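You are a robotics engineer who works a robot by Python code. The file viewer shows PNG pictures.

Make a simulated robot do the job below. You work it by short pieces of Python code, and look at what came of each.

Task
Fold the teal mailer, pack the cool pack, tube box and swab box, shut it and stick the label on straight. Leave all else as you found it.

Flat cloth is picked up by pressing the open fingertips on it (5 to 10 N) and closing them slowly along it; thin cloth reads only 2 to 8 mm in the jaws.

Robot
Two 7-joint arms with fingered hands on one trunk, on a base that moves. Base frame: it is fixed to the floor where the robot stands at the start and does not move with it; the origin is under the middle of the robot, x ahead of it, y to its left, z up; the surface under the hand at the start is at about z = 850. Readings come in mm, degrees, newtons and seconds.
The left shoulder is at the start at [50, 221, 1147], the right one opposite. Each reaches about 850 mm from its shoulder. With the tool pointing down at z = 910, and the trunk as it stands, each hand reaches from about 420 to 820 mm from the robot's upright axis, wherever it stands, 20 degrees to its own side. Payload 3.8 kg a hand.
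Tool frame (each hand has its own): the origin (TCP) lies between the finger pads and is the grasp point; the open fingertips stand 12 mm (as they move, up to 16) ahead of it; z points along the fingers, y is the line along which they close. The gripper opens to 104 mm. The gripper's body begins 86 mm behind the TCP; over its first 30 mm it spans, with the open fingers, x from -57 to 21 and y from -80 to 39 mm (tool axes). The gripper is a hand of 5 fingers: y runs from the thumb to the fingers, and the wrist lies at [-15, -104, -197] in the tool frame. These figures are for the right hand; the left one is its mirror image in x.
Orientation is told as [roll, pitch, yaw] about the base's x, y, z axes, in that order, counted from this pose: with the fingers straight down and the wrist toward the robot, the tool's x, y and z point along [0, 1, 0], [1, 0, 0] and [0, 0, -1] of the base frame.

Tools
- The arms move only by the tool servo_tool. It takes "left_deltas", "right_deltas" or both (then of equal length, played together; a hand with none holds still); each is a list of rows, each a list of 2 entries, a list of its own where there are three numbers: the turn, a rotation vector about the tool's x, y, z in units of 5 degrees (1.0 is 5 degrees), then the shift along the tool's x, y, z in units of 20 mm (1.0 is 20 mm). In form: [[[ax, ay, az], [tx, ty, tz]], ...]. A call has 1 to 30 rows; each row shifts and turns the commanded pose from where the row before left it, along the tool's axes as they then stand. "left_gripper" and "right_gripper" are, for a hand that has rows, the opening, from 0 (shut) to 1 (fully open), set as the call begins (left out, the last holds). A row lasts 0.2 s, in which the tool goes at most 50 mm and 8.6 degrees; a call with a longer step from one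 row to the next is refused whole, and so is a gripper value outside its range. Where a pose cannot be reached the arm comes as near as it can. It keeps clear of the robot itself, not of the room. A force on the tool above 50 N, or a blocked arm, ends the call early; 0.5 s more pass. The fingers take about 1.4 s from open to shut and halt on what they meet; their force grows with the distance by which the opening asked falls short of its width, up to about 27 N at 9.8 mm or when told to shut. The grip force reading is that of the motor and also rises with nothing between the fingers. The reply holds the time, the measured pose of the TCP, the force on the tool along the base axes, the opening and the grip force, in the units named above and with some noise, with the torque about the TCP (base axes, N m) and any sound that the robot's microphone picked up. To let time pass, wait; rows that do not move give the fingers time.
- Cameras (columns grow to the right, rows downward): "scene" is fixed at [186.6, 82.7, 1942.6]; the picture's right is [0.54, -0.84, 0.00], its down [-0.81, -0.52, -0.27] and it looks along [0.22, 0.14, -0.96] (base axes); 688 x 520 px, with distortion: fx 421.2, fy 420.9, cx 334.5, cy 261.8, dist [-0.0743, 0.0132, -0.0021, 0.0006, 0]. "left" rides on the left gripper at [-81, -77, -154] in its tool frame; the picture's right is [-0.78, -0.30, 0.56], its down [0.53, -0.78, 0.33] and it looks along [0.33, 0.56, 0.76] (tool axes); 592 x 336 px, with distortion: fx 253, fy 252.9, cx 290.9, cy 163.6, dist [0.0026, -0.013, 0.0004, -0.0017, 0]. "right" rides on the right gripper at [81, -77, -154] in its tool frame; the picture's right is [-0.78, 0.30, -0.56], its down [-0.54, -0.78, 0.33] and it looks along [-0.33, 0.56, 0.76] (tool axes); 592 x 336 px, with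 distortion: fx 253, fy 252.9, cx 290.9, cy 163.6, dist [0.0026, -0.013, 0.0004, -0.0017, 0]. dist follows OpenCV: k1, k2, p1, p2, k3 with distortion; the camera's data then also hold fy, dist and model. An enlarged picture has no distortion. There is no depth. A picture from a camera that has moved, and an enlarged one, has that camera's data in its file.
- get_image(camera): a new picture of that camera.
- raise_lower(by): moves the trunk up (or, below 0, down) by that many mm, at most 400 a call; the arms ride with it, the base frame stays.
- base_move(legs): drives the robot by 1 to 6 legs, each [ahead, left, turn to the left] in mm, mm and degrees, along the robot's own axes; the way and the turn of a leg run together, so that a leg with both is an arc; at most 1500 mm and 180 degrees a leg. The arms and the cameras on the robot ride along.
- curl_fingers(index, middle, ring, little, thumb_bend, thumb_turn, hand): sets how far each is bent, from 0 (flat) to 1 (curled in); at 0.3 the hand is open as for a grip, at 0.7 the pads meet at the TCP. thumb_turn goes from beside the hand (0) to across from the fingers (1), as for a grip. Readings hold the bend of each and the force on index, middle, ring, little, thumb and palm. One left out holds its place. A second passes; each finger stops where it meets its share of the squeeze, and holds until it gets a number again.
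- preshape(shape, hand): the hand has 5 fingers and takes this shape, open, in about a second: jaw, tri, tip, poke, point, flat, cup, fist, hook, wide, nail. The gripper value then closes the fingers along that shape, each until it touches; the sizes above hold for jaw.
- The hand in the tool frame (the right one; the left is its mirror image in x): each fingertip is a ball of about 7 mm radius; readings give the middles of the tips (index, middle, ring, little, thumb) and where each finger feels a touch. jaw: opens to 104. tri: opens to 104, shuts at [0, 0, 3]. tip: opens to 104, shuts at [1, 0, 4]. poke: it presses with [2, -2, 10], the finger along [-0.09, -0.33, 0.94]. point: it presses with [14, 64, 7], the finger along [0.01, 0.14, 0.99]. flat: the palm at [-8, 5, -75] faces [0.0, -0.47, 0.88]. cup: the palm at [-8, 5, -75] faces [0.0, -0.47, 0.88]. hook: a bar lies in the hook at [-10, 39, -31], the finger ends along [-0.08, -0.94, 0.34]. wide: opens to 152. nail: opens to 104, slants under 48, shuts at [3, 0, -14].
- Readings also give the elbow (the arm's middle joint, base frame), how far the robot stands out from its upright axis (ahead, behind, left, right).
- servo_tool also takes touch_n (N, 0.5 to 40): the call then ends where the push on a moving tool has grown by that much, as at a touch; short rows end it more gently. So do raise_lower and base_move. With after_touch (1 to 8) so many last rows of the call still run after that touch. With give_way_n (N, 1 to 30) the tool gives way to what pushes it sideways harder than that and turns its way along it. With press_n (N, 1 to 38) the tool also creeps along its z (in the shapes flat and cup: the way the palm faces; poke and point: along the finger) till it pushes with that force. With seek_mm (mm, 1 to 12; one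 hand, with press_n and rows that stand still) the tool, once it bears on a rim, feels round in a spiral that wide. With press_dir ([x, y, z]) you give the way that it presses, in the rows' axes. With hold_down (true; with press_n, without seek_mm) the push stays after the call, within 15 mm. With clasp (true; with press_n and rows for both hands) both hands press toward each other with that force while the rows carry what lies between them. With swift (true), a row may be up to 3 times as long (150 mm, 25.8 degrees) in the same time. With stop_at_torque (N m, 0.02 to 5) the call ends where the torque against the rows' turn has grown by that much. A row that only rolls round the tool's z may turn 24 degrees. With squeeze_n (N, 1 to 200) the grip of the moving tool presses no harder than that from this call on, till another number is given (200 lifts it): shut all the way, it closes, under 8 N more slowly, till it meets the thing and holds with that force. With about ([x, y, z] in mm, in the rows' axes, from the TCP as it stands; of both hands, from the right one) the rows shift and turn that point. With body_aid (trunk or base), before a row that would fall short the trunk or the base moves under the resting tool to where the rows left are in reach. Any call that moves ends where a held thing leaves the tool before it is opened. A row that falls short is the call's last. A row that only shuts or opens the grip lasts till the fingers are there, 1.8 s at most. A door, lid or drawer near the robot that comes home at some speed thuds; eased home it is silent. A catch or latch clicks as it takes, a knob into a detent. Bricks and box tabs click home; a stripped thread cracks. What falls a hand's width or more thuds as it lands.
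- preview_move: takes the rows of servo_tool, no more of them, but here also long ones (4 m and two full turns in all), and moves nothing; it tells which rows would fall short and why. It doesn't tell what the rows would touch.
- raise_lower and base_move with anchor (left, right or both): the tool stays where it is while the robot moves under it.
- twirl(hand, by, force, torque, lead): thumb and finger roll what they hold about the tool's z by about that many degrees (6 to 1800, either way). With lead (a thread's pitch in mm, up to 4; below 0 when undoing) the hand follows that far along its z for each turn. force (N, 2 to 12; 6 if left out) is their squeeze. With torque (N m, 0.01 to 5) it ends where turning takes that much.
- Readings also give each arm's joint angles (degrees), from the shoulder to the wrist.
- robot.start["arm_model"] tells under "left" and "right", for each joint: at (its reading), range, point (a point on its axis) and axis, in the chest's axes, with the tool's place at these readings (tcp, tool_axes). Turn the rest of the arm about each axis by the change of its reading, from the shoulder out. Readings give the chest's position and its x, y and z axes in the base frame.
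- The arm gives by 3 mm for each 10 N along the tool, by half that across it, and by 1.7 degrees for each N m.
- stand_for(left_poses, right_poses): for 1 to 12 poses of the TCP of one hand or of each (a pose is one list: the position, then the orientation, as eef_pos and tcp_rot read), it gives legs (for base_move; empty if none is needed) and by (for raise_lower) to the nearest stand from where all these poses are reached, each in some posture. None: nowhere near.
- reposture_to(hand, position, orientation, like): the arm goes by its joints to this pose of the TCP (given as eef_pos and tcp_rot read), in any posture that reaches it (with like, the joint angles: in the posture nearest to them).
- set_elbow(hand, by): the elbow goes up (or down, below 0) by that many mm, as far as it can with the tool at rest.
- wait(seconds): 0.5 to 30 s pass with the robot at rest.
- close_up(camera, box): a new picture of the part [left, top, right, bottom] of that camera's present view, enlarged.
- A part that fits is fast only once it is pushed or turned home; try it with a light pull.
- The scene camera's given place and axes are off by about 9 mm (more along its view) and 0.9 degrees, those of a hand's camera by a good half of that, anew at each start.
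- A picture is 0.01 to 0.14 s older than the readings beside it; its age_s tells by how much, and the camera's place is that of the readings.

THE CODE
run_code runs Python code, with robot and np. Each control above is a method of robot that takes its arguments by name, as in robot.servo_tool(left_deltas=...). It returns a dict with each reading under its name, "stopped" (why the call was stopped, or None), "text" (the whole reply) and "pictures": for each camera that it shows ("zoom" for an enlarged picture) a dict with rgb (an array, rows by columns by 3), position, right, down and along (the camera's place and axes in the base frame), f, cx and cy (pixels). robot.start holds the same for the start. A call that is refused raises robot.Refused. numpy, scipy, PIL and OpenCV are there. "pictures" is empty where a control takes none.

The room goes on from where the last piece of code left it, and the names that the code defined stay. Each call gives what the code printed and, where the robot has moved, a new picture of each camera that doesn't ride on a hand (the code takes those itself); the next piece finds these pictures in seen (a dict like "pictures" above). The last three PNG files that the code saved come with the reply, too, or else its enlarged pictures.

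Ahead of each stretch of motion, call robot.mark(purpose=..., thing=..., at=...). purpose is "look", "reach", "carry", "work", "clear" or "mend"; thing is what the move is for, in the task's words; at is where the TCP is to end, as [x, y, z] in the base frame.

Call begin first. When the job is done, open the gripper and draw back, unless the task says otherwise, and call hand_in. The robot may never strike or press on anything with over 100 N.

Request:
begin()

```text
The code runs in /workdir/runs/start0.
time: 0.0
left_eef_pos: [366.5, 451.7, 1048.9]
left_tcp_rot: [0.0, 0.0, -0.1]
left_ft_force: [-0.2, 0.2, -0.2]
left_moment: [-0.02, -0.02, 0.0]
left_grip_width: 103.9
left_gripper_force: 0.2
left_shape: jaw
left_bend: [0.3, 0.3, 0.3, 0.3, 0.3, 0.97]
left_finger forces: [0.0, 0.0, 0.1, 0.1, 0.0, 0.0]
left_fingertips: [[-5.9, 57.3, 3.4], [11.4, 59.8, 3.9], [29.4, 60.0, -0.1], [42.7, 56.5, -18.6], [-0.3, -59.1, 1.7]]
left_joint angles: [7.1, 51.1, 48.3, 125.4, 66.6, -109.0, 4.1]
left_elbow: [65.9, 463.8, 977.8]
right_eef_pos: [430.2, 17.7, 1031.9]
right_tcp_rot: [0.1, 0.1, 0.1]
right_ft_force: [-0.4, 0.1, -0.1]
right_moment: [0.0, -0.01, 0.01]
right_grip_width: 103.4
right_gripper_force: 0.1
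right_shape: jaw
right_bend: [0.3, 0.3, 0.3, 0.3, 0.3, 0.97]
right_finger forces: [0.0, 0.0, 0.0, 0.0, 0.1, 0.1]
right_fingertips: [[5.6, 57.6, 2.8], [-11.4, 59.8, 3.8], [-27.7, 58.3, 0.5], [-42.5, 56.7, -19.4], [-0.3, -59.0, 2.3]]
right_joint angles: [95.4, 24.3, -73.1, 119.7, -122.5, 105.3, -94.5]
right_elbow: [327.3, -313.9, 1141.7]
trunk travel left (down, up): [-225.0, 231.0]
robot x, y, heading: [0.5, -2.2, 0.0]
stands out: [506.0, 316.0, 527.0, 376.0]
chest position: [11.6, 0.2, 1152.4]
chest axes: [[0.99, 0.0, -0.141], [0.0, 1.0, -0.0001], [0.141, 0.0001, 0.99]]
at 0 s; pictures: scene
```

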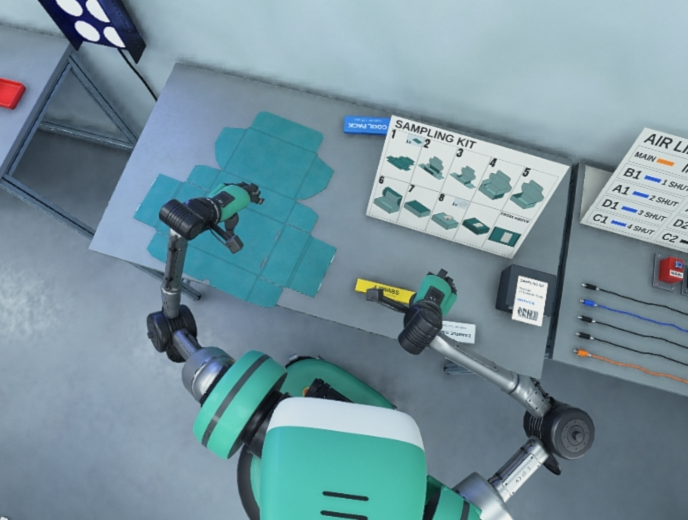

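```python
from PIL import Image
import cv2
print(robot.start.keys())
def save(p,name):
    Image.fromarray(np.asarray(p['rgb']).astype(np.uint8)).save(name)
r=robot.close_up(camera='scene',box=[360,105,580,270]); save(r['pictures']['zoom'],'card.png'); print({k:v for k,v in r['pictures']['zoom'].items() if k!='rgb'}, r['pictures']['zoom']['rgb'].shape)
r=robot.close_up(camera='scene',box=[110,90,370,320]); save(r['pictures']['zoom'],'blank.png'); Zblank=r['pictures']['zoom']
r=robot.close_up(camera='scene',box=[340,230,580,380]); save(r['pictures']['zoom'],'items.png'); Zitems=r['pictures']['zoom']
```

```text
dict_keys(['stopped', 'text', 'time', 'left_eef_pos', 'left_tcp_rot', 'left_ft_force', 'left_moment', 'left_grip_width', 'left_gripper_force', 'left_shape', 'left_bend', 'left_finger forces', 'left_fingertips', 'left_joint angles', 'left_elbow', 'right_eef_pos', 'right_tcp_rot', 'right_ft_force', 'right_moment', 'right_grip_width', 'right_gripper_force', 'right_shape', 'right_bend', 'right_finger forces', 'right_fingertips', 'right_joint angles', 'right_elbow', 'trunk travel left (down, up)', 'robot x, y, heading', 'stands out', 'chest position', 'chest axes', 'pictures', 'arm_model'])
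{'position': array([ 186.6,   82.7, 1942.6]), 'right': array([ 0.5408, -0.8412,  0.    ]), 'down': array([-0.8107, -0.5212, -0.2666]), 'along': array([ 0.2243,  0.1442, -0.9638]), 'f': 1271.3, 'cx': -77.2, 'cy': 488.7, 'age_s': 0.084} (516, 688, 3)
at 0 s; pictures: card.png, blank.png, items.png
```

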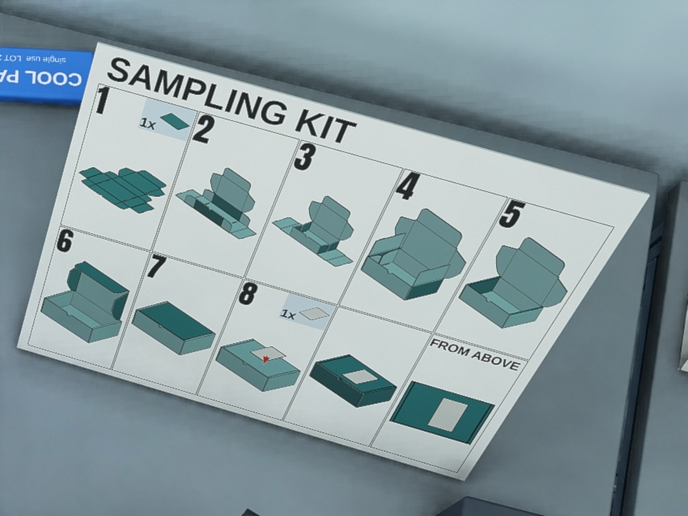

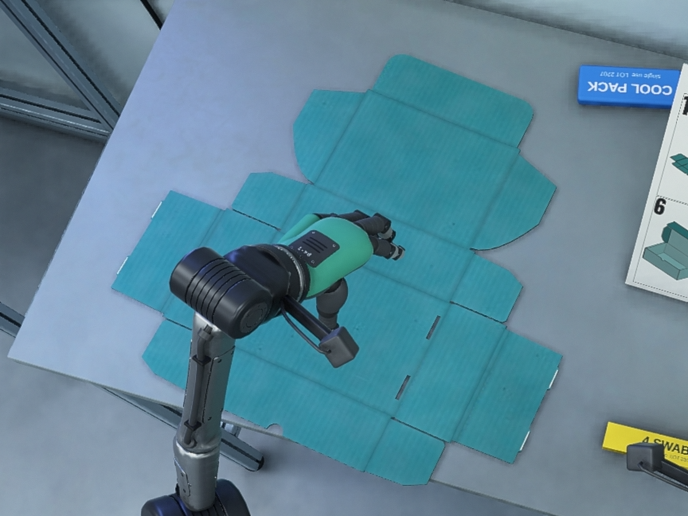

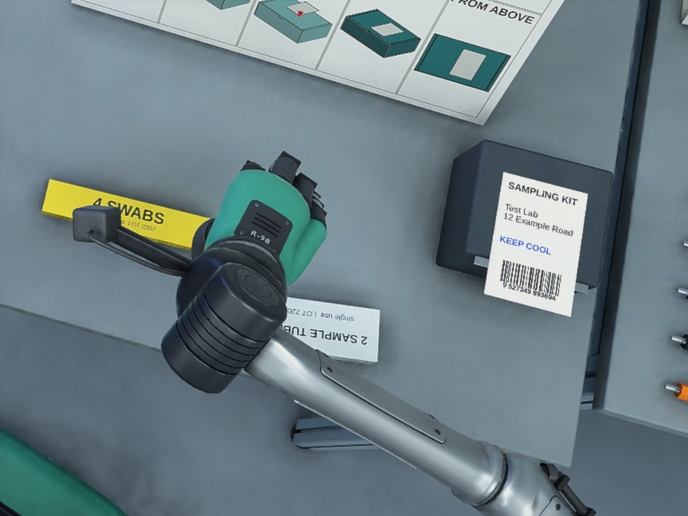

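```python
r=robot.close_up(camera='scene',box=[380,125,490,205]); save(r['pictures']['zoom'],'card1.png')
r=robot.close_up(camera='scene',box=[450,145,560,225]); save(r['pictures']['zoom'],'card2.png')
r=robot.close_up(camera='scene',box=[365,175,475,255]); save(r['pictures']['zoom'],'card3.png')
```

```text
at 0 s; pictures: card1.png, card2.png, card3.png
```

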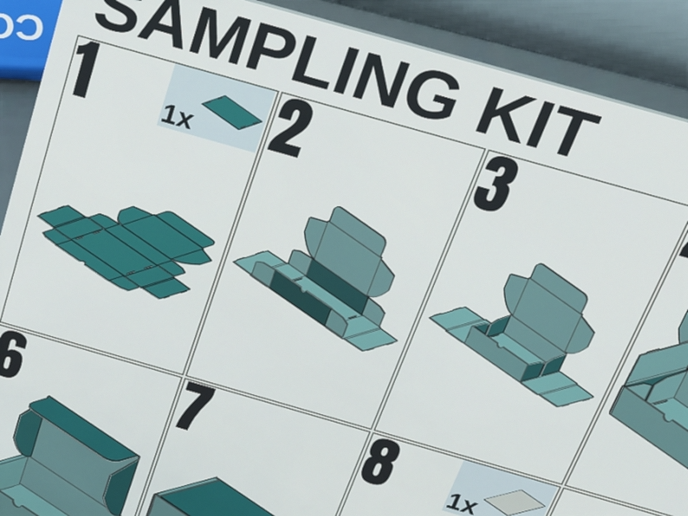

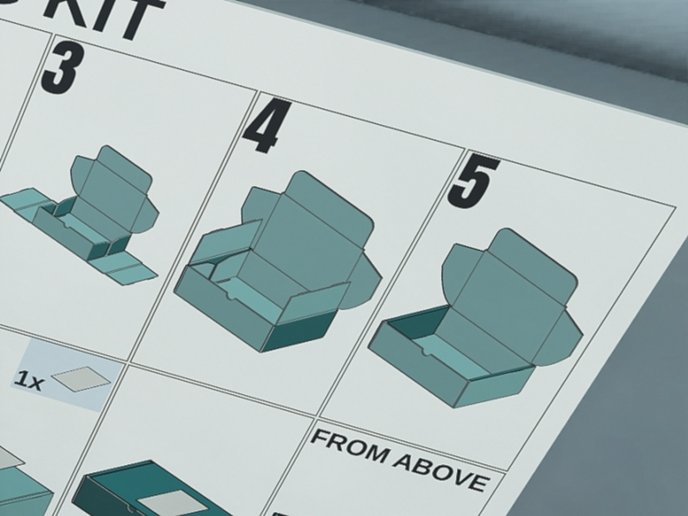

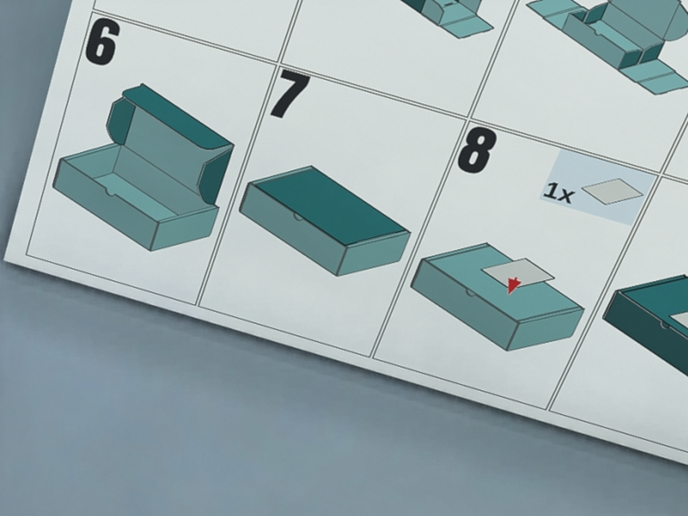

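```python
r=robot.close_up(camera='scene',box=[440,195,550,275]); save(r['pictures']['zoom'],'card4.png')
r=robot.get_image(camera='left'); L0=r['pictures']['left']; save(L0,'l.png')
r=robot.get_image(camera='right'); R0=r['pictures']['right']; save(R0,'r.png')
print({k:v for k,v in L0.items() if k!='rgb'})
print({k:v for k,v in robot.start['pictures']['scene'].items() if k!='rgb'})
print(robot.start['arm_model'])
```

```text
{'position': array([ 290.4,  370.1, 1203.1]), 'right': array([-0.2979, -0.7758, -0.5562]), 'down': array([-0.7755,  0.5364, -0.3329]), 'along': array([ 0.5566,  0.3322, -0.7614]), 'f': 253.0, 'cx': 290.9, 'cy': 163.6, 'fy': 252.9, 'dist': array([ 0.0026, -0.013 ,  0.0004, -0.0017,  0.    ]), 'model': 'radial', 'age_s': 0.037}
{'position': array([ 186.6,   82.7, 1942.6]), 'right': array([ 0.5408, -0.8412,  0.    ]), 'down': array([-0.8107, -0.5212, -0.2666]), 'along': array([ 0.2243,  0.1442, -0.9638]), 'f': 421.2, 'cx': 334.5, 'cy': 261.8, 'fy': 420.9, 'dist': array([-0.0743,  0.0132, -0.0021,  0.0006,  0.    ]), 'model': 'radial', 'age_s': 0.084}
{'left': {'at': [7.05, 51.08, 48.28, 125.35, 66.6, -108.97, 4.13], 'range': [[-66.0, 170.0], [-23.0, 147.0], [-147.0, 147.0], [2.0, 144.0], [-164.0, 164.0], [-115.0, 115.0], [-172.0, 172.0]], 'point': [[39.7, 152.0, 0.2], [39.7, 221.0, 0.3], [46.5, 289.1, -54.4], [79.7, 462.1, -162.3], [137.4, 481.7, -71.9], [234.5, 466.6, 128.3], [273.5, 466.6, 89.5]], 'axis': [[0.0, -1.0, -0.0001], [0.9924, 0.0, 0.123], [-0.0773, -0.778, 0.6234], [0.8045, -0.418, -0.422], [-0.4356, 0.0678, -0.8976], [-0.0511, -0.9974, -0.0505], [-0.7083, 0.0006, 0.7059]], 'slides': [False, False, False, False, False, False, False], 'tcp': [365.7, 451.5, -52.3], 'tool_axes': [[0.0003, 1.0, -0.0005], [0.99, -0.0002, 0.1408], [0.1408, -0.0005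, -0.99]]}, 'right': {'at': [95.44, 24.27, -73.13, 119.71, -122.5, 105.25, -94.48], 'range': [[-66.0, 170.0], [-23.0, 147.0], [-147.0, 147.0], [2.0, 144.0], [-164.0, 164.0], [-115.0, 115.0], [-172.0, 172.0]], 'point': [[39.7, -152.2, 0.2], [39.7, -221.2, 0.2], [119.2, -257.2, 7.8], [315.5, -315.4, 35.2], [330.1, -212.3, 67.4], [300.3, 2.1, 121.1], [339.3, 2.2, 82.2]], 'axis': [[0.0, -1.0, -0.0001], [0.0951, 0.0001, -0.9955], [0.9075, -0.411, 0.0866], [-0.2097, -0.2647, 0.9412], [-0.1337, 0.9614, 0.2406], [-0.7042, 0.0787, -0.7056], [0.7079, 0.0016, -0.7063]], 'slides': [False, False, False, False, False, False, False], 'tcp': [431.4, 17.5, -59.5], 'tool_axes': [[-0.0007, 1.0, 0.0015], [0.9901, 0.0005, 0.1403], [0.1402, 0.0016, -0.9901]]}}
at 0 s; pictures: card4.png, l.png, r.png
```

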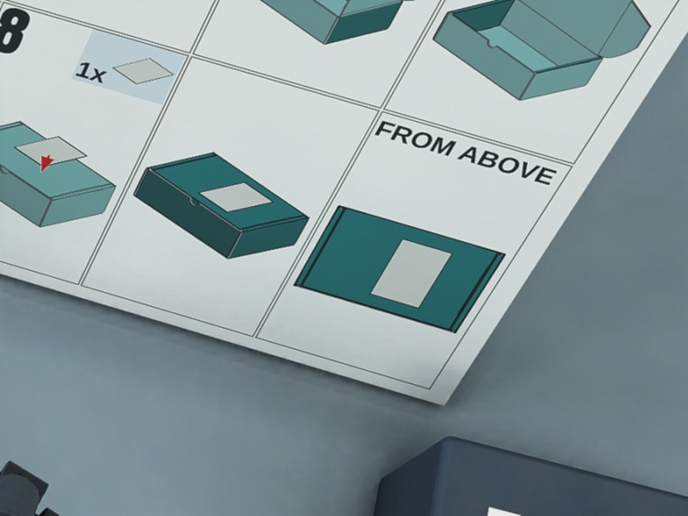

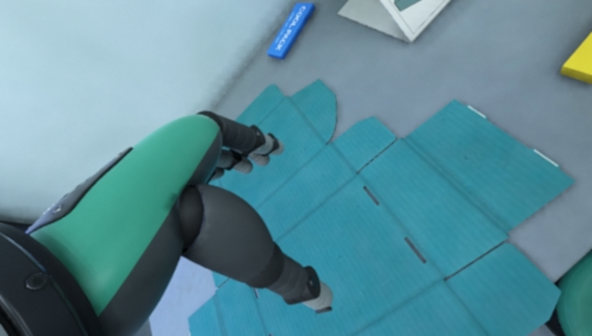

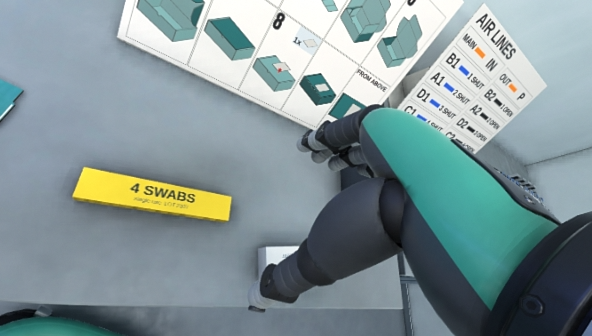

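```python
from scipy.spatial.transform import Rotation as Rot
def proj(p,P):
    P=np.asarray(P,float); d=P-np.asarray(p['position'])
    x=d@np.asarray(p['right']); y=d@np.asarray(p['down']); z=d@np.asarray(p['along'])
    x=x/z;y=y/z
    if 'dist' in p:
        k1,k2,p1,p2,k3=p['dist']; r2=x*x+y*y; s=1+k1*r2+k2*r2*r2+k3*r2**3
        x,y=x*s+2*p1*x*y+p2*(r2+2*x*x), y*s+p1*(r2+2*y*y)+2*p2*x*y
    return np.stack([p['f']*x+p['cx'],p.get('fy',p['f'])*y+p['cy']],-1)
def ray(p,uv):
    x=(uv[0]-p['cx'])/p['f']; y=(uv[1]-p['cy'])/p.get('fy',p['f'])
    if 'dist' in p:
        k1,k2,p1,p2,k3=p['dist']; x0,y0=x,y
        for i in range(20):
            r2=x*x+y*y; s=1+k1*r2+k2*r2*r2+k3*r2**3
            x,y=(x0-2*p1*x*y-p2*(r2+2*x*x))/s,(y0-p1*(r2+2*y*y)-2*p2*x*y)/s
    d=x*np.asarray(p['right'])+y*np.asarray(p['down'])+np.asarray(p['along'])
    return np.asarray(p['position'],float),d/np.linalg.norm(d)
def onz(p,uv,z):
    o,d=ray(p,uv); return o+d*(z-o[2])/d[2]
def tri(*pairs):
    A=np.zeros((3,3));b=np.zeros(3)
    for p,uv in pairs:
        o,d=ray(p,uv); M=np.eye(3)-np.outer(d,d); A+=M; b+=M@o
    X=np.linalg.solve(A,b)
    return X,[float(np.linalg.norm(np.cross(X-ray(p,uv)[0],ray(p,uv)[1]))) for p,uv in pairs]
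def topview(p,x0,x1,y0,y1,z,s=1.0,grid=50):
    # picture up = +x, left=+y
    xs=x1-np.arange(int((x1-x0)*s))/s; ys=y1-np.arange(int((y1-y0)*s))/s
    X,Y=np.meshgrid(xs,ys,indexing='ij'); P=np.stack([X,Y,np.full_like(X,z)],-1)
    uv=proj(p,P).astype(np.float32)
    im=cv2.remap(np.asarray(p['rgb']).astype(np.uint8),uv[...,0],uv[...,1],cv2.INTER_CUBIC)
    im=np.ascontiguousarray(im)
    if grid:
        ov=im.copy()
        for x in range(int(np.ceil(x0/grid))*grid,int(x1),grid):
            r=int((x1-x)*s); cv2.line(ov,(0,r),(im.shape[1],r),(255,255,0),1); cv2.putText(im,str(x),(2,r-2),0,0.4,(255,0,0),1);cv2.putText(ov,str(x),(2,r-2),0,0.4,(255,0,0),1)
        for y in range(int(np.ceil(y0/grid))*grid,int(y1),grid):
            c=int((y1-y)*s); cv2.line(ov,(c,0),(c,im.shape[0]),(255,255,0),1); cv2.putText(im,str(y),(c+2,12),0,0.4,(255,0,0),1);cv2.putText(ov,str(y),(c+2,12),0,0.4,(255,0,0),1)
        im=cv2.addWeighted(im,0.75,ov,0.25,0)
    return im
S0=robot.start['pictures']['scene']
Image.fromarray(topview(S0,-50,1000,-500,900,850,0.8,100)).save('top.png')
Image.fromarray(topview(Zblank,100,800,100,850,850,1.4,50)).save('top2.png')
Image.fromarray(topview(L0,100,800,100,850,850,1.4,50)).save('top3.png')
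```

```text
at 0 s; pictures: top.png, top2.png, top3.png
```

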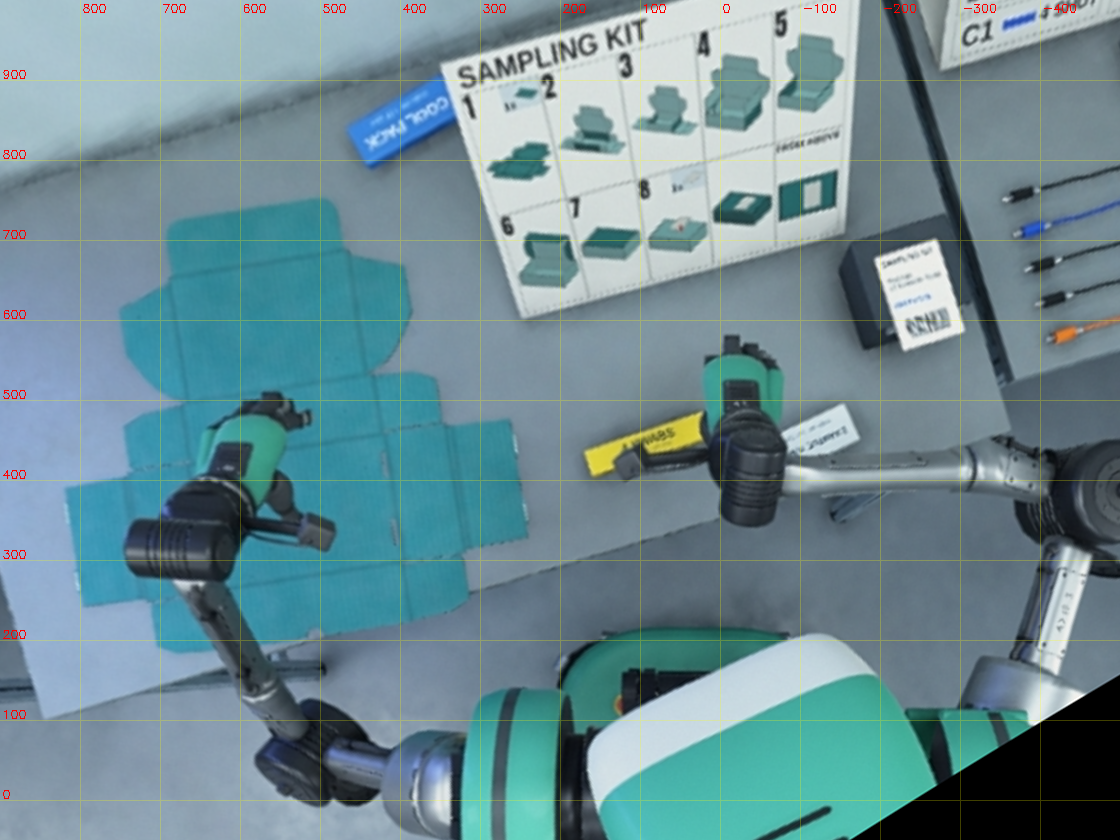

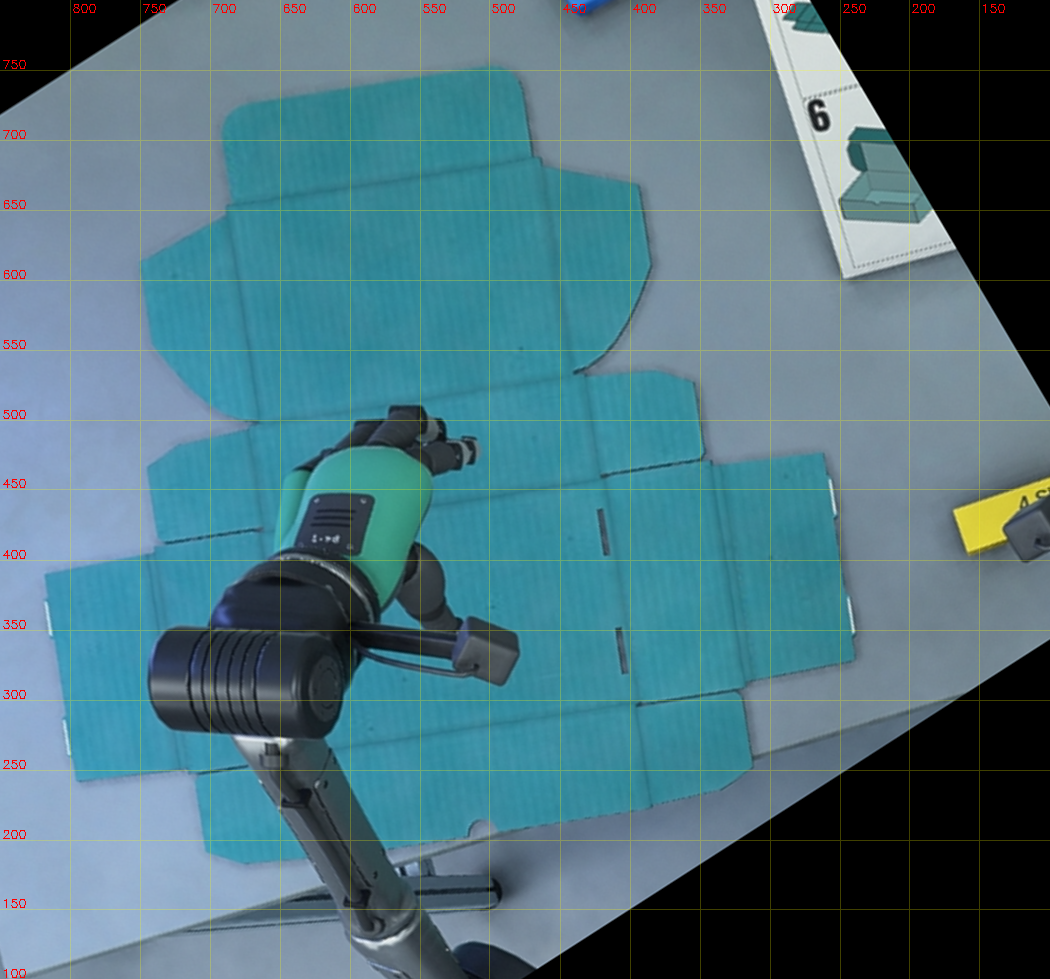

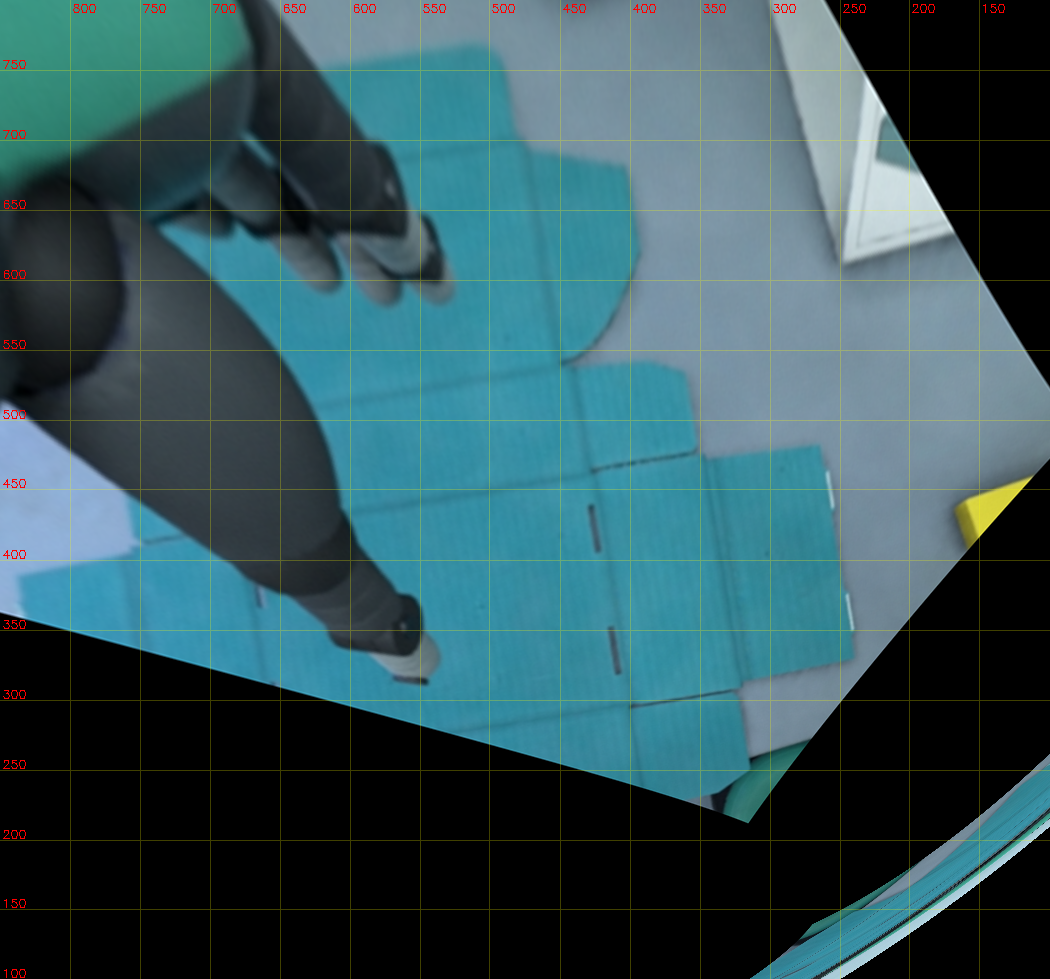

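```python
r=robot.close_up(camera='left',box=[400,80,592,250]); save(r['pictures']['zoom'],'a.png'); La=r['pictures']['zoom']
r=robot.close_up(camera='left',box=[250,60,420,200]); save(r['pictures']['zoom'],'b.png'); Lb=r['pictures']['zoom']
r=robot.close_up(camera='right',box=[0,55,80,135]); save(r['pictures']['zoom'],'c.png'); Rc=r['pictures']['zoom']
```

```text
at 0 s; pictures: a.png, b.png, c.png
```

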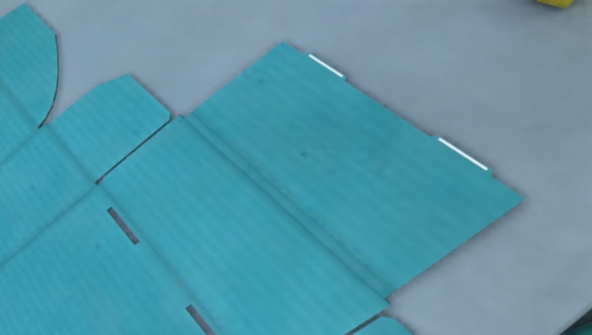

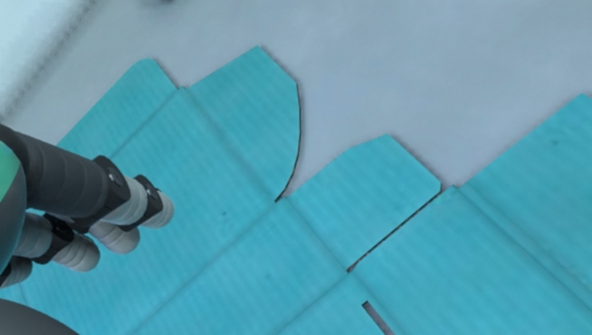

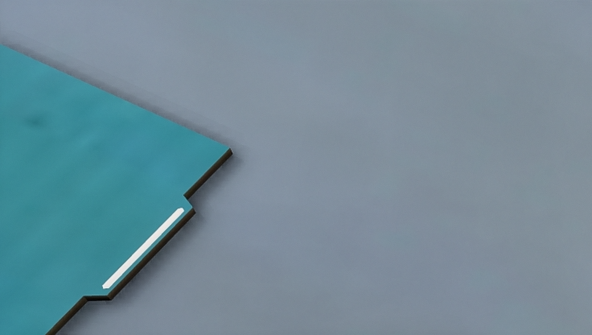

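```python
r=robot.close_up(camera='scene',box=[235,215,350,315]); save(r['pictures']['zoom'],'a.png'); Sa=r['pictures']['zoom']
r=robot.close_up(camera='scene',box=[205,100,345,215]); save(r['pictures']['zoom'],'b.png'); Sb=r['pictures']['zoom']
r=robot.close_up(camera='scene',box=[120,155,240,285]); save(r['pictures']['zoom'],'c.png'); Sc=r['pictures']['zoom']
```

```text
at 0 s; pictures: a.png, b.png, c.png
```

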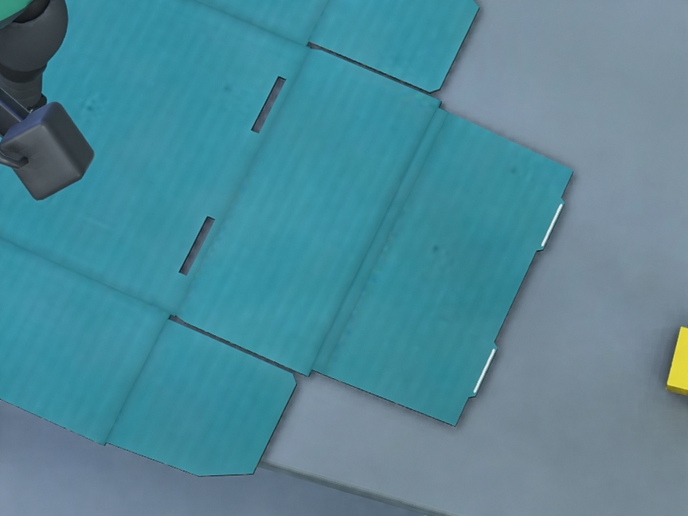

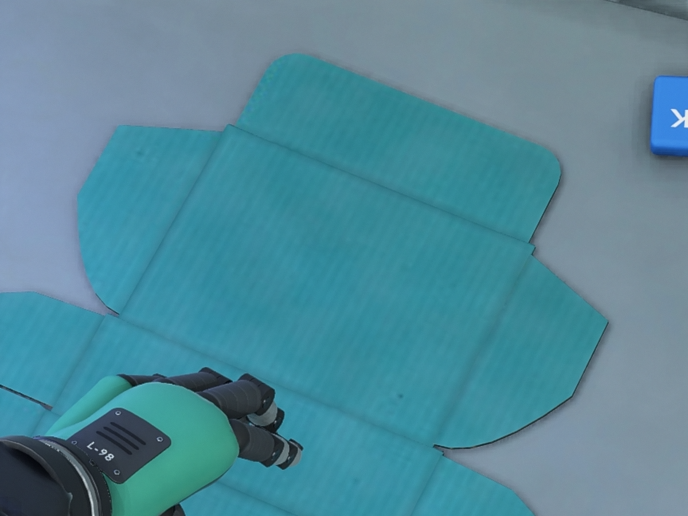

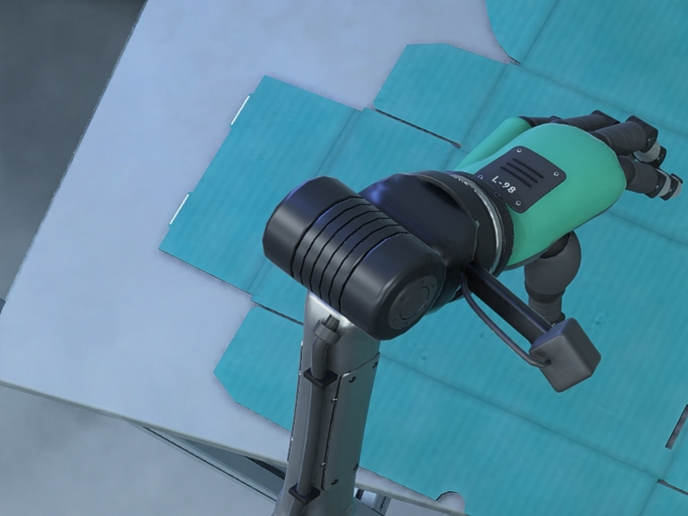

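```python
np.set_printoptions(precision=1,suppress=True,linewidth=160)
pts={'BR':(Sa,(309,45)),'FR':(Sa,(171,317)),'swB':(Sa,(440,100)),'swF':(Sa,(310,376)),'iwB':(Sa,(441,109)),'iwF':(Sa,(314,371)),'itB':(Sa,(573,169)),'itF':(Sa,(456,426)),
'tab1a':(Sa,(566,203)),'tab1b':(Sa,(543,250)),'tab2a':(Sa,(497,346)),'tab2b':(Sa,(473,396)),'sl1a':(Sa,(282,77)),'sl1b':(Sa,(255,132)),'sl2a':(Sa,(211,217)),'sl2b':(Sa,(183,274)),
'fwR':(Sa,(106,444)),'fe1':(Sa,(200,476)),'fe2':(Sa,(253,473)),'fe3':(Sa,(297,385)),'be1':(Sa,(440,88)),'be2':(Sa,(479,8)),
'hL':(Sb,(112,316)),'hR':(Sb,(443,451)),'lidL':(Sb,(229,124)),'lidR':(Sb,(535,246)),'tk1':(Sb,(237,124)),'tk2':(Sb,(305,54)),'tk3':(Sb,(545,146)),'tk4':(Sb,(529,241)),
'dR1':(Sb,(533,256)),'dR2':(Sb,(608,321)),'dR3':(Sb,(572,398)),'dR4':(Sb,(434,446)),'dL1':(Sb,(222,131)),'dL2':(Sb,(119,125)),'dL3':(Sb,(78,196)),
'BL':(Sc,(461,146)),'LswB':(Sc,(366,108)),'LitB':(Sc,(265,75)),'LitF':(Sc,(160,250)),'LswF':(Sc,(251,299)),'Lfe':(Sc,(213,373)),'Lfe2':(Sc,(236,402)),'notch':(Sc,(452,492))}
W={k:onz(p,uv,853) for k,(p,uv) in pts.items()}
v=W['LitB']-W['itB']; ang=np.degrees(np.arctan2(v[1],v[0]))-90; print(ang)
u=np.array([np.cos(np.radians(ang)),np.sin(np.radians(ang)),0]); v=np.array([-u[1],u[0],0])
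C=(W['BL']+W['FR'])/2; print(C)
for k in W: print(k,W[k],np.array([(W[k]-C)@u,(W[k]-C)@v]))
print(tri((Sa,(456,426)),(La,(523,199)),(Rc,(231,150))))
print(tri((Sa,(573,169)),(La,(283,41))))
print(tri((Sa,(309,45)),(La,(98,182))))
print(tri((Sb,(608,321)),(Lb,(258,46))))
print(onz(La,(523,199),853),onz(Rc,(231,150),853), onz(Rc,(231,150),853)-onz(Rc,(233,154),853))
for uv in [(89,249),(177,63),(545,366)]: print(onz(S0,uv,850))
```

```text
8.955270771450031
[359.3 526.6 853. ]
BR [458.8 418.4 853. ] [  81.5 -122.4]
FR [296.4 393.5 853. ] [ -82.8 -121.7]
swB [470.9 342.  853. ] [  81.5 -199.7]
swF [309.7 315.2 853. ] [ -81.9 -201.1]
iwB [466.9 338.8 853. ] [  77.1 -202.3]
iwF [313. 315. 853.] [ -78.7 -201.8]
itB [476.8 261.6 853. ] [  74.8 -280.1]
itF [328.6 237.7 853. ] [ -75.3 -280.6]
tab1a [459.  254.6 853. ] [  56.2 -284.2]
tab1b [430.9 250.9 853. ] [  27.9 -283.6]
tab2a [374.9 243.  853. ] [ -28.7 -282.6]
tab2b [346.3 238.9 853. ] [ -57.6 -282.1]
sl1a [436.  420.3 853. ] [  59.2 -117. ]
sl1b [402.8 414.7 853. ] [  25.6 -117.3]
sl2a [351.8 407.2 853. ] [ -26.  -116.8]
sl2b [318.6 401.7 853. ] [ -59.6 -117.1]
fwR [224.2 382.7 853. ] [-155.8 -121.1]
fe1 [236.7 332.9 853. ] [-151.2 -172.3]
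fe2 [252.5 311.1 853. ] [-139.  -196.3]
fe3 [302.2 318.2 853. ] [ -88.8 -197. ]
be1 [476.5 345.7 853. ] [  87.7 -196.9]
be2 [525.9 353.3 853. ] [ 137.7 -197.1]
hL [495.2 666.5 853. ] [156.1 117. ]
hR [533.1 431.8 853. ] [ 156.9 -120.7]
lidL [652.  686.1 853. ] [314.  111.9]
lidR [686.8 462.7 853. ] [ 313.6 -114.1]
tk1 [655.  681.5 853. ] [316.2 107. ]
tk2 [724.  674.4 853. ] [383.3  89.2]
tk3 [752.8 498.2 853. ] [384.4 -89.3]
tk4 [687.7 468.1 853. ] [ 315.3 -108.9]
dR1 [679.9 459.8 853. ] [ 306.3 -115.9]
dR2 [666.9 392.8 853. ] [ 283.1 -180.1]
dR3 [608.4 382.7 853. ] [ 223.7 -180.9]
dR4 [532.8 438.6 853. ] [ 157.7 -114. ]
dL1 [645.2 686.9 853. ] [307.4 113.8]
dL2 [611.5 747.8 853. ] [283.6 179.2]
dL3 [553.6 738.4 853. ] [225. 179.]
BL [422.1 659.7 853. ] [ 82.8 121.7]
LswB [408.7 736.5 853. ] [ 81.5 199.6]
LitB [389.5 815.5 853. ] [ 74.8 280.6]
LitF [241.7 791.1 853. ] [-75.  279.5]
LswF [247.9 712.9 853. ] [-81.  201.4]
Lfe [190.9 700.3 853. ] [-139.2  197.8]
Lfe2 [183.2 673.4 853. ] [-151.   172.4]
notch [213.3 508.1 853. ] [-147.1    4.5]
(array([360.9, 237.6, 927.3]), [42.77700240759231, 48.48119664991213, 83.75441634986231])
(array([479.6, 263.3, 850. ]), [2.253798541375632, 2.2537985413757635])
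(array([462.5, 423.6, 845.8]), [3.288712334289898, 3.2887123342899622])
(array([667.6, 397. , 856.4]), [5.2126738983265115, 5.212673898326481])
[329.3 241.7 853. ] [475.4 270.2 853. ] [0.7 1.  0. ]
[101.3 841.2 850. ]
[ 721.6 1023.6  850. ]
[ 498.9 -360.6  850. ]
at 0 s; pictures: none, as the robot has not moved
```

```python
r=robot.close_up(camera='right',box=[280,105,390,185]); save(r['pictures']['zoom'],'a.png'); Rf=r['pictures']['zoom']
r=robot.close_up(camera='right',box=[230,250,330,325]); save(r['pictures']['zoom'],'b.png'); Rt=r['pictures']['zoom']
r=robot.close_up(camera='scene',box=[390,255,480,335]); save(r['pictures']['zoom'],'c.png')
print(Rt['f'],Rf['f'])
for uv in [(200,295),(165,280),(445,370),(480,372)]: print(onz(S0,uv,30))
for uv in [(325,358),(290,362),(360,378),(395,405),(243,490)]: print(onz(S0,uv,300))
```

```text
1124.4 1055.7
[158.2 808.2  30. ]
[123.9 992.7  30. ]
[ 476.8 -314.2   30. ]
[ 552.7 -452.    30. ]
[227.8 152.4 300. ]
[142.6 256.5 300. ]
[236.8   0.3 300. ]
[ 223.3 -162.3  300. ]
[-329.2  143.7  300. ]
at 0 s; pictures: a.png, b.png, c.png
```

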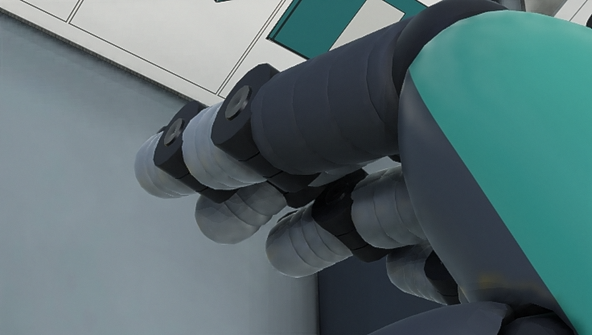

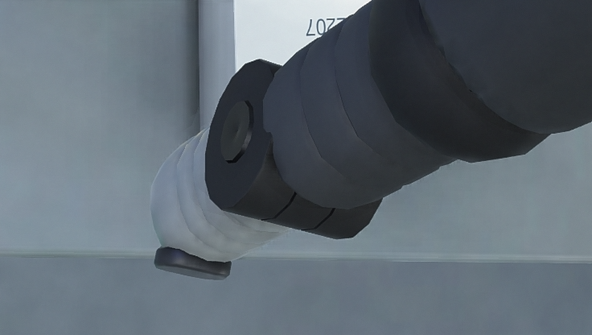

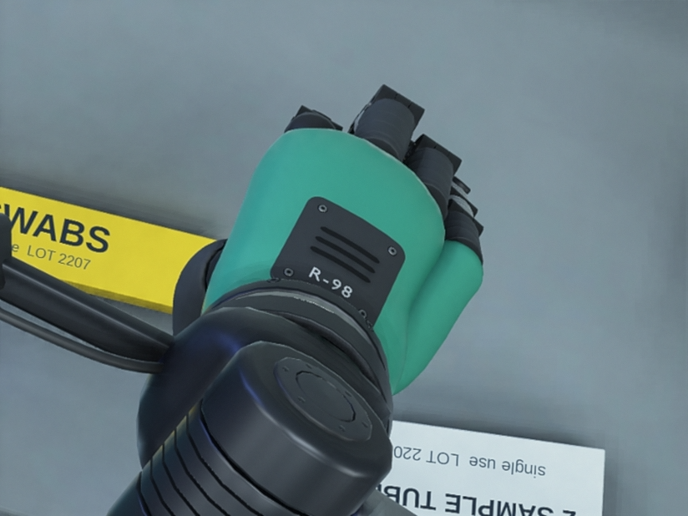

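```python
open('/workdir/runs/start0/h.py','w').write('')
from scipy.optimize import least_squares
from scipy.spatial.transform import Slerp
R00=np.array([[0,1,0],[1,0,0],[0,0,-1.]]).T
def Rrpy(rpy): return Rot.from_euler('xyz',rpy,degrees=True).as_matrix()@R00
def rpyR(R): return Rot.from_matrix(R@R00.T).as_euler('xyz',degrees=True)
def Rz(a): return Rot.from_euler('z',a,degrees=True).as_matrix()
def Ry(a): return Rot.from_euler('y',a,degrees=True).as_matrix()
def Rx(a): return Rot.from_euler('x',a,degrees=True).as_matrix()
AM=robot.start['arm_model']
def fk(h,q):
    m=AM[h]; R=np.eye(3); t=np.zeros(3); pts=[]
    for i in range(7):
        a=np.array(m['axis'][i]); a=a/np.linalg.norm(a); p=np.array(m['point'][i])
        pts.append(R@p+t)
        Ri=Rot.from_rotvec(a*np.radians(q[i]-m['at'][i])).as_matrix()
        t=R@(p-Ri@p)+t; R=R@Ri
    return R@np.array(m['tcp'])+t, R@np.array(m['tool_axes']).T, np.array(pts)
def ik(h,p,R,chest,q0,wm=1.0):
    cp,cR=chest; pc=cR.T@(p-cp); Rc_=cR.T@R; rg=np.array(AM[h]['range'])
    mid=rg.mean(1); half=(rg[:,1]-rg[:,0])/2
    def f(q):
        a,b,_=fk(h,q)
        return np.r_[a-pc,Rot.from_matrix(b@Rc_.T).as_rotvec()*300,wm*((q-mid)/half)**3]
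    s=least_squares(f,np.clip(q0,rg[:,0]+1,rg[:,1]-1),bounds=(rg[:,0],rg[:,1]),max_nfev=60)
    e=f(s.x); pts=fk(h,s.x)[2]@cR.T+cp
    return s.x,np.linalg.norm(e[:6]),np.min(half-abs(s.x-mid)),pts
# blank frame
BC=np.array([360.,528.,850.]); BA=9.0
def B(u,v,z): return BC+Rz(BA)@np.array([u,v,z],float)
def toB(p): return (np.asarray(p)-BC)@Rz(BA)
def ori(yaw,pitch=0,roll=0):  # yaw rel. to blank; pitch>0: fingers steeper/hand tips forward over; about the hand's own axes
    return Rz(BA+yaw)@Ry(pitch)@Rx(roll)@R00
def chest_at(u,v,yaw=0,dz=0,pit=8.1):
    Rr=Rz(BA+yaw); o=B(u,v,0); o[2]=0
    return o+Rr@np.array([11.6,0,1152.4+dz]), Rr@Ry(pit)
tf=np.array([-5,106,-19.])
keys={'fw0':('right',(-150,-110,-10),ori(40),tf),'fw1':('right',(-50,-50,55),ori(40,10),tf),'df0':('right',(250,-187,7),ori(70,15),tf),'df1':('right',(220,-110,40),ori(70,0),tf),
'bw1':('right',(60,-90,55),ori(100,0),tf),'sw0':('right',(0,-288,7),ori(90,20),tf),'sw1':('right',(0,-120,120),ori(90,0),tf),'pinch':('right',(-10,-119,25),ori(90),np.zeros(3)),
'hold':('left',(-17,45,14),ori(-90),np.zeros(3))}
for d in (480,540,600):
  for dz,pit in ((0,8.1),(100,5)):
    print(d,dz)
    for k,(h,p,R,t) in keys.items():
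        q,e,m,pts=ik(h,B(*p)-R@t,R,chest_at(-d,0,0,dz,pit),np.array(AM[h]['at']))
        print('  ',k,q.round(0),round(e,1),round(m),toB(pts[3]).round(0))
```

```text
480 0
   fw0 [  97.   95. -131.  144. -135.   30. -158.] 60.8 0 [-432. -514.  278.]
   fw1 [  91.   68.  -90.  143. -113.   67. -141.] 0.0 1 [-292. -480.  280.]
   df0 [ 122.   36. -147.   90. -103.   19. -172.] 181.0 0 [-194. -378.  376.]
   df1 [ 124.   37. -147.   95.  -99.    6. -172.] 144.9 0 [-198. -382.  380.]
   bw1 [ 125.   42. -147.  112. -124.    6. -172.] 195.6 0 [-215. -404.  380.]
   sw0 [ 126.   57. -147.  122. -126.   45. -172.] 226.2 0 [-264. -456.  358.]
   sw1 [ 142.   52. -147.  130. -108.   25. -172.] 183.1 0 [-273. -441.  412.]
   pinch [ 132.   38. -147.  122. -108.   11. -172.] 112.0 0 [-216. -389.  409.]
   hold [ 65.  41. -63. 101.  90. -69. -40.] 0.0 43 [-222.  392.  178.]
480 100
   fw0 [ -42.   67.  -11.  141. -164.   36. -157.] 0.0 0 [-495. -489.  298.]
   fw1 [  73.   65.  -96.  136. -133.   58. -139.] 0.0 8 [-290. -473.  339.]
   df0 [ 106.   33. -147.   80. -107.   11. -172.] 165.3 0 [-175. -366.  425.]
   df1 [  77.   11. -147.    2. -164.  -69.  -97.] 31.5 0 [-161. -260.  286.]
   bw1 [  76.   12. -147.    2. -164.  -91. -118.] 74.4 0 [-164. -265.  281.]
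   sw0 [ 104.   60. -147.  106. -145.   22. -172.] 189.4 0 [-266. -465.  400.]
   sw1 [ 121.   52. -147.  121. -123.   16. -172.] 155.3 0 [-244. -441.  461.]
   pinch [ 112.   36. -147.  111. -118.    4. -172.] 89.2 0 [-187. -380.  449.]
   hold [ 35.  26. -40.  93.  68. -77. -53.] 0.0 38 [-273.  333.  177.]
540 0
   fw0 [  91.   89. -117.  144. -136.   37. -149.] 20.4 0 [-457. -512.  280.]
   fw1 [  95.   62.  -92.  130. -109.   64. -148.] 0.0 14 [-326. -465.  286.]
   df0 [ 119.   31. -147.   81. -102.   15. -172.] 204.1 0 [-238. -358.  365.]
   df1 [ 120.   31. -147.   85.  -97.    3. -172.] 167.5 0 [-241. -359.  371.]
   bw1 [  90.   11. -147.    2. -164.  -96. -111.] 70.2 0 [-206. -263.  231.]
   sw0 [ 124.   54. -147.  112. -129.   36. -172.] 232.6 0 [-312. -448.  354.]
   sw1 [ 138.   48. -147.  121. -111.   18. -172.] 194.7 0 [-315. -428.  411.]
   pinch [ 129.   34. -147.  114. -108.    7. -172.] 131.4 0 [-262. -373.  405.]
   hold [ 72.  34. -67.  84.  95. -69. -49.] 0.0 46 [-253.  361.  193.]
540 100
   fw0 [   7.   77.  -52.  134. -159.   35. -145.] 0.0 5 [-467. -501.  312.]
   fw1 [  81.   59. -100.  125. -124.   54. -144.] 0.0 19 [-320. -456.  352.]
   df0 [ 103.   28. -147.   71. -106.    8. -172.] 191.3 0 [-223. -345.  413.]
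   df1 [  81.   12. -147.    9. -164.  -61.  -98.] 55.2 0 [-214. -265.  306.]
   bw1 [  77.   11. -147.    2. -164.  -87. -118.] 60.4 0 [-220. -261.  288.]
   sw0 [ 103.   56. -147.   96. -146.   12. -172.] 194.8 0 [-310. -454.  399.]
   sw1 [ 119.   48. -147.  112. -123.    9. -172.] 166.5 0 [-288. -426.  461.]
   pinch [ 103.   27. -147.   75. -164.  -36. -120.] 62.8 0 [-220. -337.  414.]
   hold [ 57.  29. -63.  76.  88. -65. -58.] 0.0 50 [-270.  339.  244.]
600 0
   fw0 [  60.   83.  -80.  138. -131.   41. -153.] 0.0 6 [-493. -507.  260.]
   fw1 [  97.   56.  -94.  117. -104.   61. -155.] 0.0 17 [-359. -445.  291.]
   df0 [ 115.   27. -147.   72. -101.   12. -172.] 229.9 0 [-286. -339.  351.]
   df1 [ 116.   26. -147.   76.  -96.    0. -172.] 192.9 0 [-286. -337.  358.]
   bw1 [  91.   11. -147.    2. -164.  -91. -111.] 76.1 0 [-265. -260.  235.]
   sw0 [ 120.   51. -147.  102. -133.   25. -172.] 239.6 0 [-359. -439.  347.]
   sw1 [ 134.   44. -147.  112. -113.   12. -172.] 207.4 0 [-357. -414.  407.]
   pinch [ 126.   31. -147.  105. -108.    3. -172.] 151.9 0 [-309. -357.  397.]
   hold [ 76.  24. -65.  64.  96. -73. -59.] 0.0 42 [-287.  314.  202.]
600 100
   fw0 [  44.   74.  -82.  126. -149.   33. -146.] 0.0 15 [-475. -493.  316.]
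   fw1 [  86.   52. -103.  112. -116.   50. -152.] 0.0 20 [-351. -435.  363.]
   df0 [ 100.   24. -147.   63. -105.    6. -172.] 220.2 0 [-275. -327.  400.]
   df1 [  83.   11. -147.   11. -164.  -55.  -98.] 96.9 0 [-271. -263.  314.]
   bw1 [  79.   10. -147.    2. -164.  -82. -118.] 76.6 0 [-277. -257.  294.]
   sw0 [ 101.   51. -147.   85. -146.    2. -172.] 202.7 0 [-351. -438.  395.]
   sw1 [  83.   15. -147.    2. -164.  -91. -109.] 64.9 0 [-274. -279.  314.]
   pinch [  96.   18. -147.   50. -164.  -52. -114.] 55.7 0 [-266. -296.  381.]
   hold [ 64.  18. -65.  52.  93. -67. -70.] 0.0 41 [-296.  287.  265.]
at 0 s; pictures: none, as the robot has not moved
```

```python
qn=np.array([60,34,-60,84,90,-69,-40.])
for d in (480,530,580):
  for dz,pit in ((0,8.1),(100,5)):
    print(d,dz)
    for k,(h,p,R,t) in keys.items():
        q,e,m,pts=ik(h,B(*p)-R@t,R,chest_at(-d,0,0,dz,pit),qn)
        print('  ',k,q.round(0),round(e,1),round(m),toB(pts[3]).round(0))
```

```text
480 0
   fw0 [ 113.   97. -147.  144.   47.  -32.   19.] 60.7 0 [-441. -513.  268.]
   fw1 [ 69.  66. -68. 143.  64. -74.  35.] 0.0 1 [-297. -477.  237.]
   df0 [ 89.  15. -50.  11.  73. -80. -79.] 20.7 9 [-142. -274.  268.]
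   df1 [ 78.  28. -55.  43.  93. -75. -65.] 0.0 40 [-171. -336.  218.]
   bw1 [ 78.  43. -68.  69. 110. -84. -78.] 0.0 31 [-206. -399.  228.]
   sw0 [ 74.  71. -68.  88.  99. -84. -75.] 0.0 31 [-313. -488.  257.]
   sw1 [ 75.  64. -61.  98. 113. -80. -59.] 0.0 35 [-284. -472.  251.]
   pinch [ 67.  51. -63. 101.  99. -69. -49.] 0.0 43 [-248. -433.  203.]
   hold [ 68.  42. -67. 101.  92. -66. -40.] 0.0 43 [-219.  396.  190.]
480 100
   fw0 [  5.  84. -61. 141.  -0. -34.  53.] 0.0 3 [-415. -509.  344.]
   fw1 [ 47.  63. -69. 136.  45. -66.  33.] 0.0 8 [-316. -469.  289.]
   df0 [ 76.  15. -52.  11.  77. -70. -82.] 35.1 9 [-150. -272.  325.]
   df1 [ 69.  16. -43.  22.  83. -71. -81.] 0.0 20 [-162. -284.  295.]
   bw1 [ 64.  37. -63.  61. 102. -80. -87.] 0.0 35 [-209. -376.  281.]
   sw0 [ 52.  64. -57.  82.  91. -77. -80.] 0.0 38 [-309. -474.  309.]
   sw1 [ 54.  60. -54.  95. 104. -74. -66.] 0.0 41 [-292. -462.  303.]
   pinch [ 50.  46. -60.  94.  91. -65. -58.] 0.0 50 [-262. -414.  254.]
   hold [ 52.  37. -64.  93.  84. -62. -49.] 0.0 51 [-239.  376.  238.]
530 0
   fw0 [  95.   89. -122.  144.   44.  -36.   30.] 27.4 0 [-451. -513.  280.]
   fw1 [ 75.  62. -72. 132.  67. -72.  30.] 0.0 12 [-325. -465.  241.]
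   df0 [ 90.  15. -59.  11.  82. -75. -78.] 60.1 9 [-191. -270.  269.]
   df1 [ 88.  13. -65.  11. 102. -74. -80.] 20.0 9 [-191. -262.  261.]
   bw1 [ 83.  30. -67.  46. 107. -89. -87.] 0.0 26 [-219. -344.  237.]
   sw0 [ 84.  61. -78.  74. 100. -84. -79.] 0.0 31 [-317. -463.  263.]
   sw1 [ 80.  55. -64.  84. 111. -83. -64.] 0.0 32 [-295. -445.  250.]
   pinch [ 70.  44. -63.  87. 100. -73. -55.] 0.0 42 [-270. -404.  202.]
   hold [ 71.  35. -67.  87.  94. -69. -47.] 0.0 46 [-248.  368.  192.]
530 100
   fw0 [  9.  79. -56. 136.  17. -34.  39.] 0.0 8 [-457. -503.  320.]
   fw1 [ 53.  59. -70. 127.  51. -64.  28.] 0.0 17 [-342. -456.  288.]
   df0 [ 78.  14. -61.  11.  84. -65. -81.] 74.0 9 [-198. -268.  328.]
   df1 [ 76.  13. -60.  11. 100. -65. -85.] 36.5 9 [-199. -260.  318.]
   bw1 [ 71.  22. -60.  31.  98. -85. -98.] 0.0 29 [-216. -305.  297.]
   sw0 [ 65.  56. -70.  67.  94. -77. -85.] 0.0 38 [-311. -447.  315.]
   sw1 [ 63.  52. -60.  81. 105. -77. -71.] 0.0 38 [-302. -436.  305.]
   pinch [ 55.  39. -60.  79.  93. -68. -64.] 0.0 47 [-281. -383.  255.]
   hold [ 56.  30. -63.  79.  87. -64. -57.] 0.0 51 [-265.  346.  242.]
580 0
   fw0 [ 13.  82. -34. 142.  47. -45.  25.] 0.0 2 [-499. -508.  242.]
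   fw1 [ 81.  57. -77. 122.  70. -69.  25.] 0.0 22 [-352. -450.  250.]
   df0 [ 90.  14. -66.  11.  88. -70. -78.] 99.8 9 [-240. -267.  269.]
   df1 [ 89.  13. -69.  11. 106. -69. -80.] 59.8 9 [-240. -258.  262.]
   bw1 [  88.   11.  -43.   11.   80.  -94. -102.] 16.2 9 [-239. -255.  268.]
   sw0 [ 85.  49. -76.  54.  97. -88. -86.] 0.0 27 [-319. -422.  257.]
   sw1 [ 82.  44. -61.  67. 107. -88. -69.] 0.0 27 [-306. -405.  246.]
   pinch [ 75.  35. -64.  71. 101. -76. -62.] 0.0 39 [-291. -368.  208.]
   hold [ 74.  27. -66.  71.  96. -72. -55.] 0.0 43 [-276.  332.  198.]
580 100
   fw0 [ 13.  72. -51. 129.  32. -37.  25.] 0.0 15 [-495. -492.  291.]
   fw1 [ 57.  54. -71. 117.  56. -63.  22.] 0.0 27 [-368. -440.  287.]
   df0 [ 79.  14. -63.  11.  86. -61. -81.] 113.5 9 [-247. -265.  330.]
   df1 [ 77.  12. -67.  11. 106. -60. -85.] 75.8 9 [-248. -256.  321.]
   bw1 [  77.   11.  -54.   11.   91.  -84. -107.] 30.5 9 [-247. -254.  325.]
   sw0 [ 70.  43. -69.  45.  92. -80. -93.] 0.0 35 [-312. -398.  311.]
   sw1 [ 69.  42. -62.  63. 104. -80. -77.] 0.0 35 [-312. -397.  309.]
   pinch [ 61.  29. -60.  62.  94. -71. -71.] 0.0 44 [-300. -342.  262.]
   hold [ 61.  22. -62.  61.  90. -67. -65.] 0.0 45 [-289.  306.  253.]
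at 0 s; pictures: none, as the robot has not moved
```

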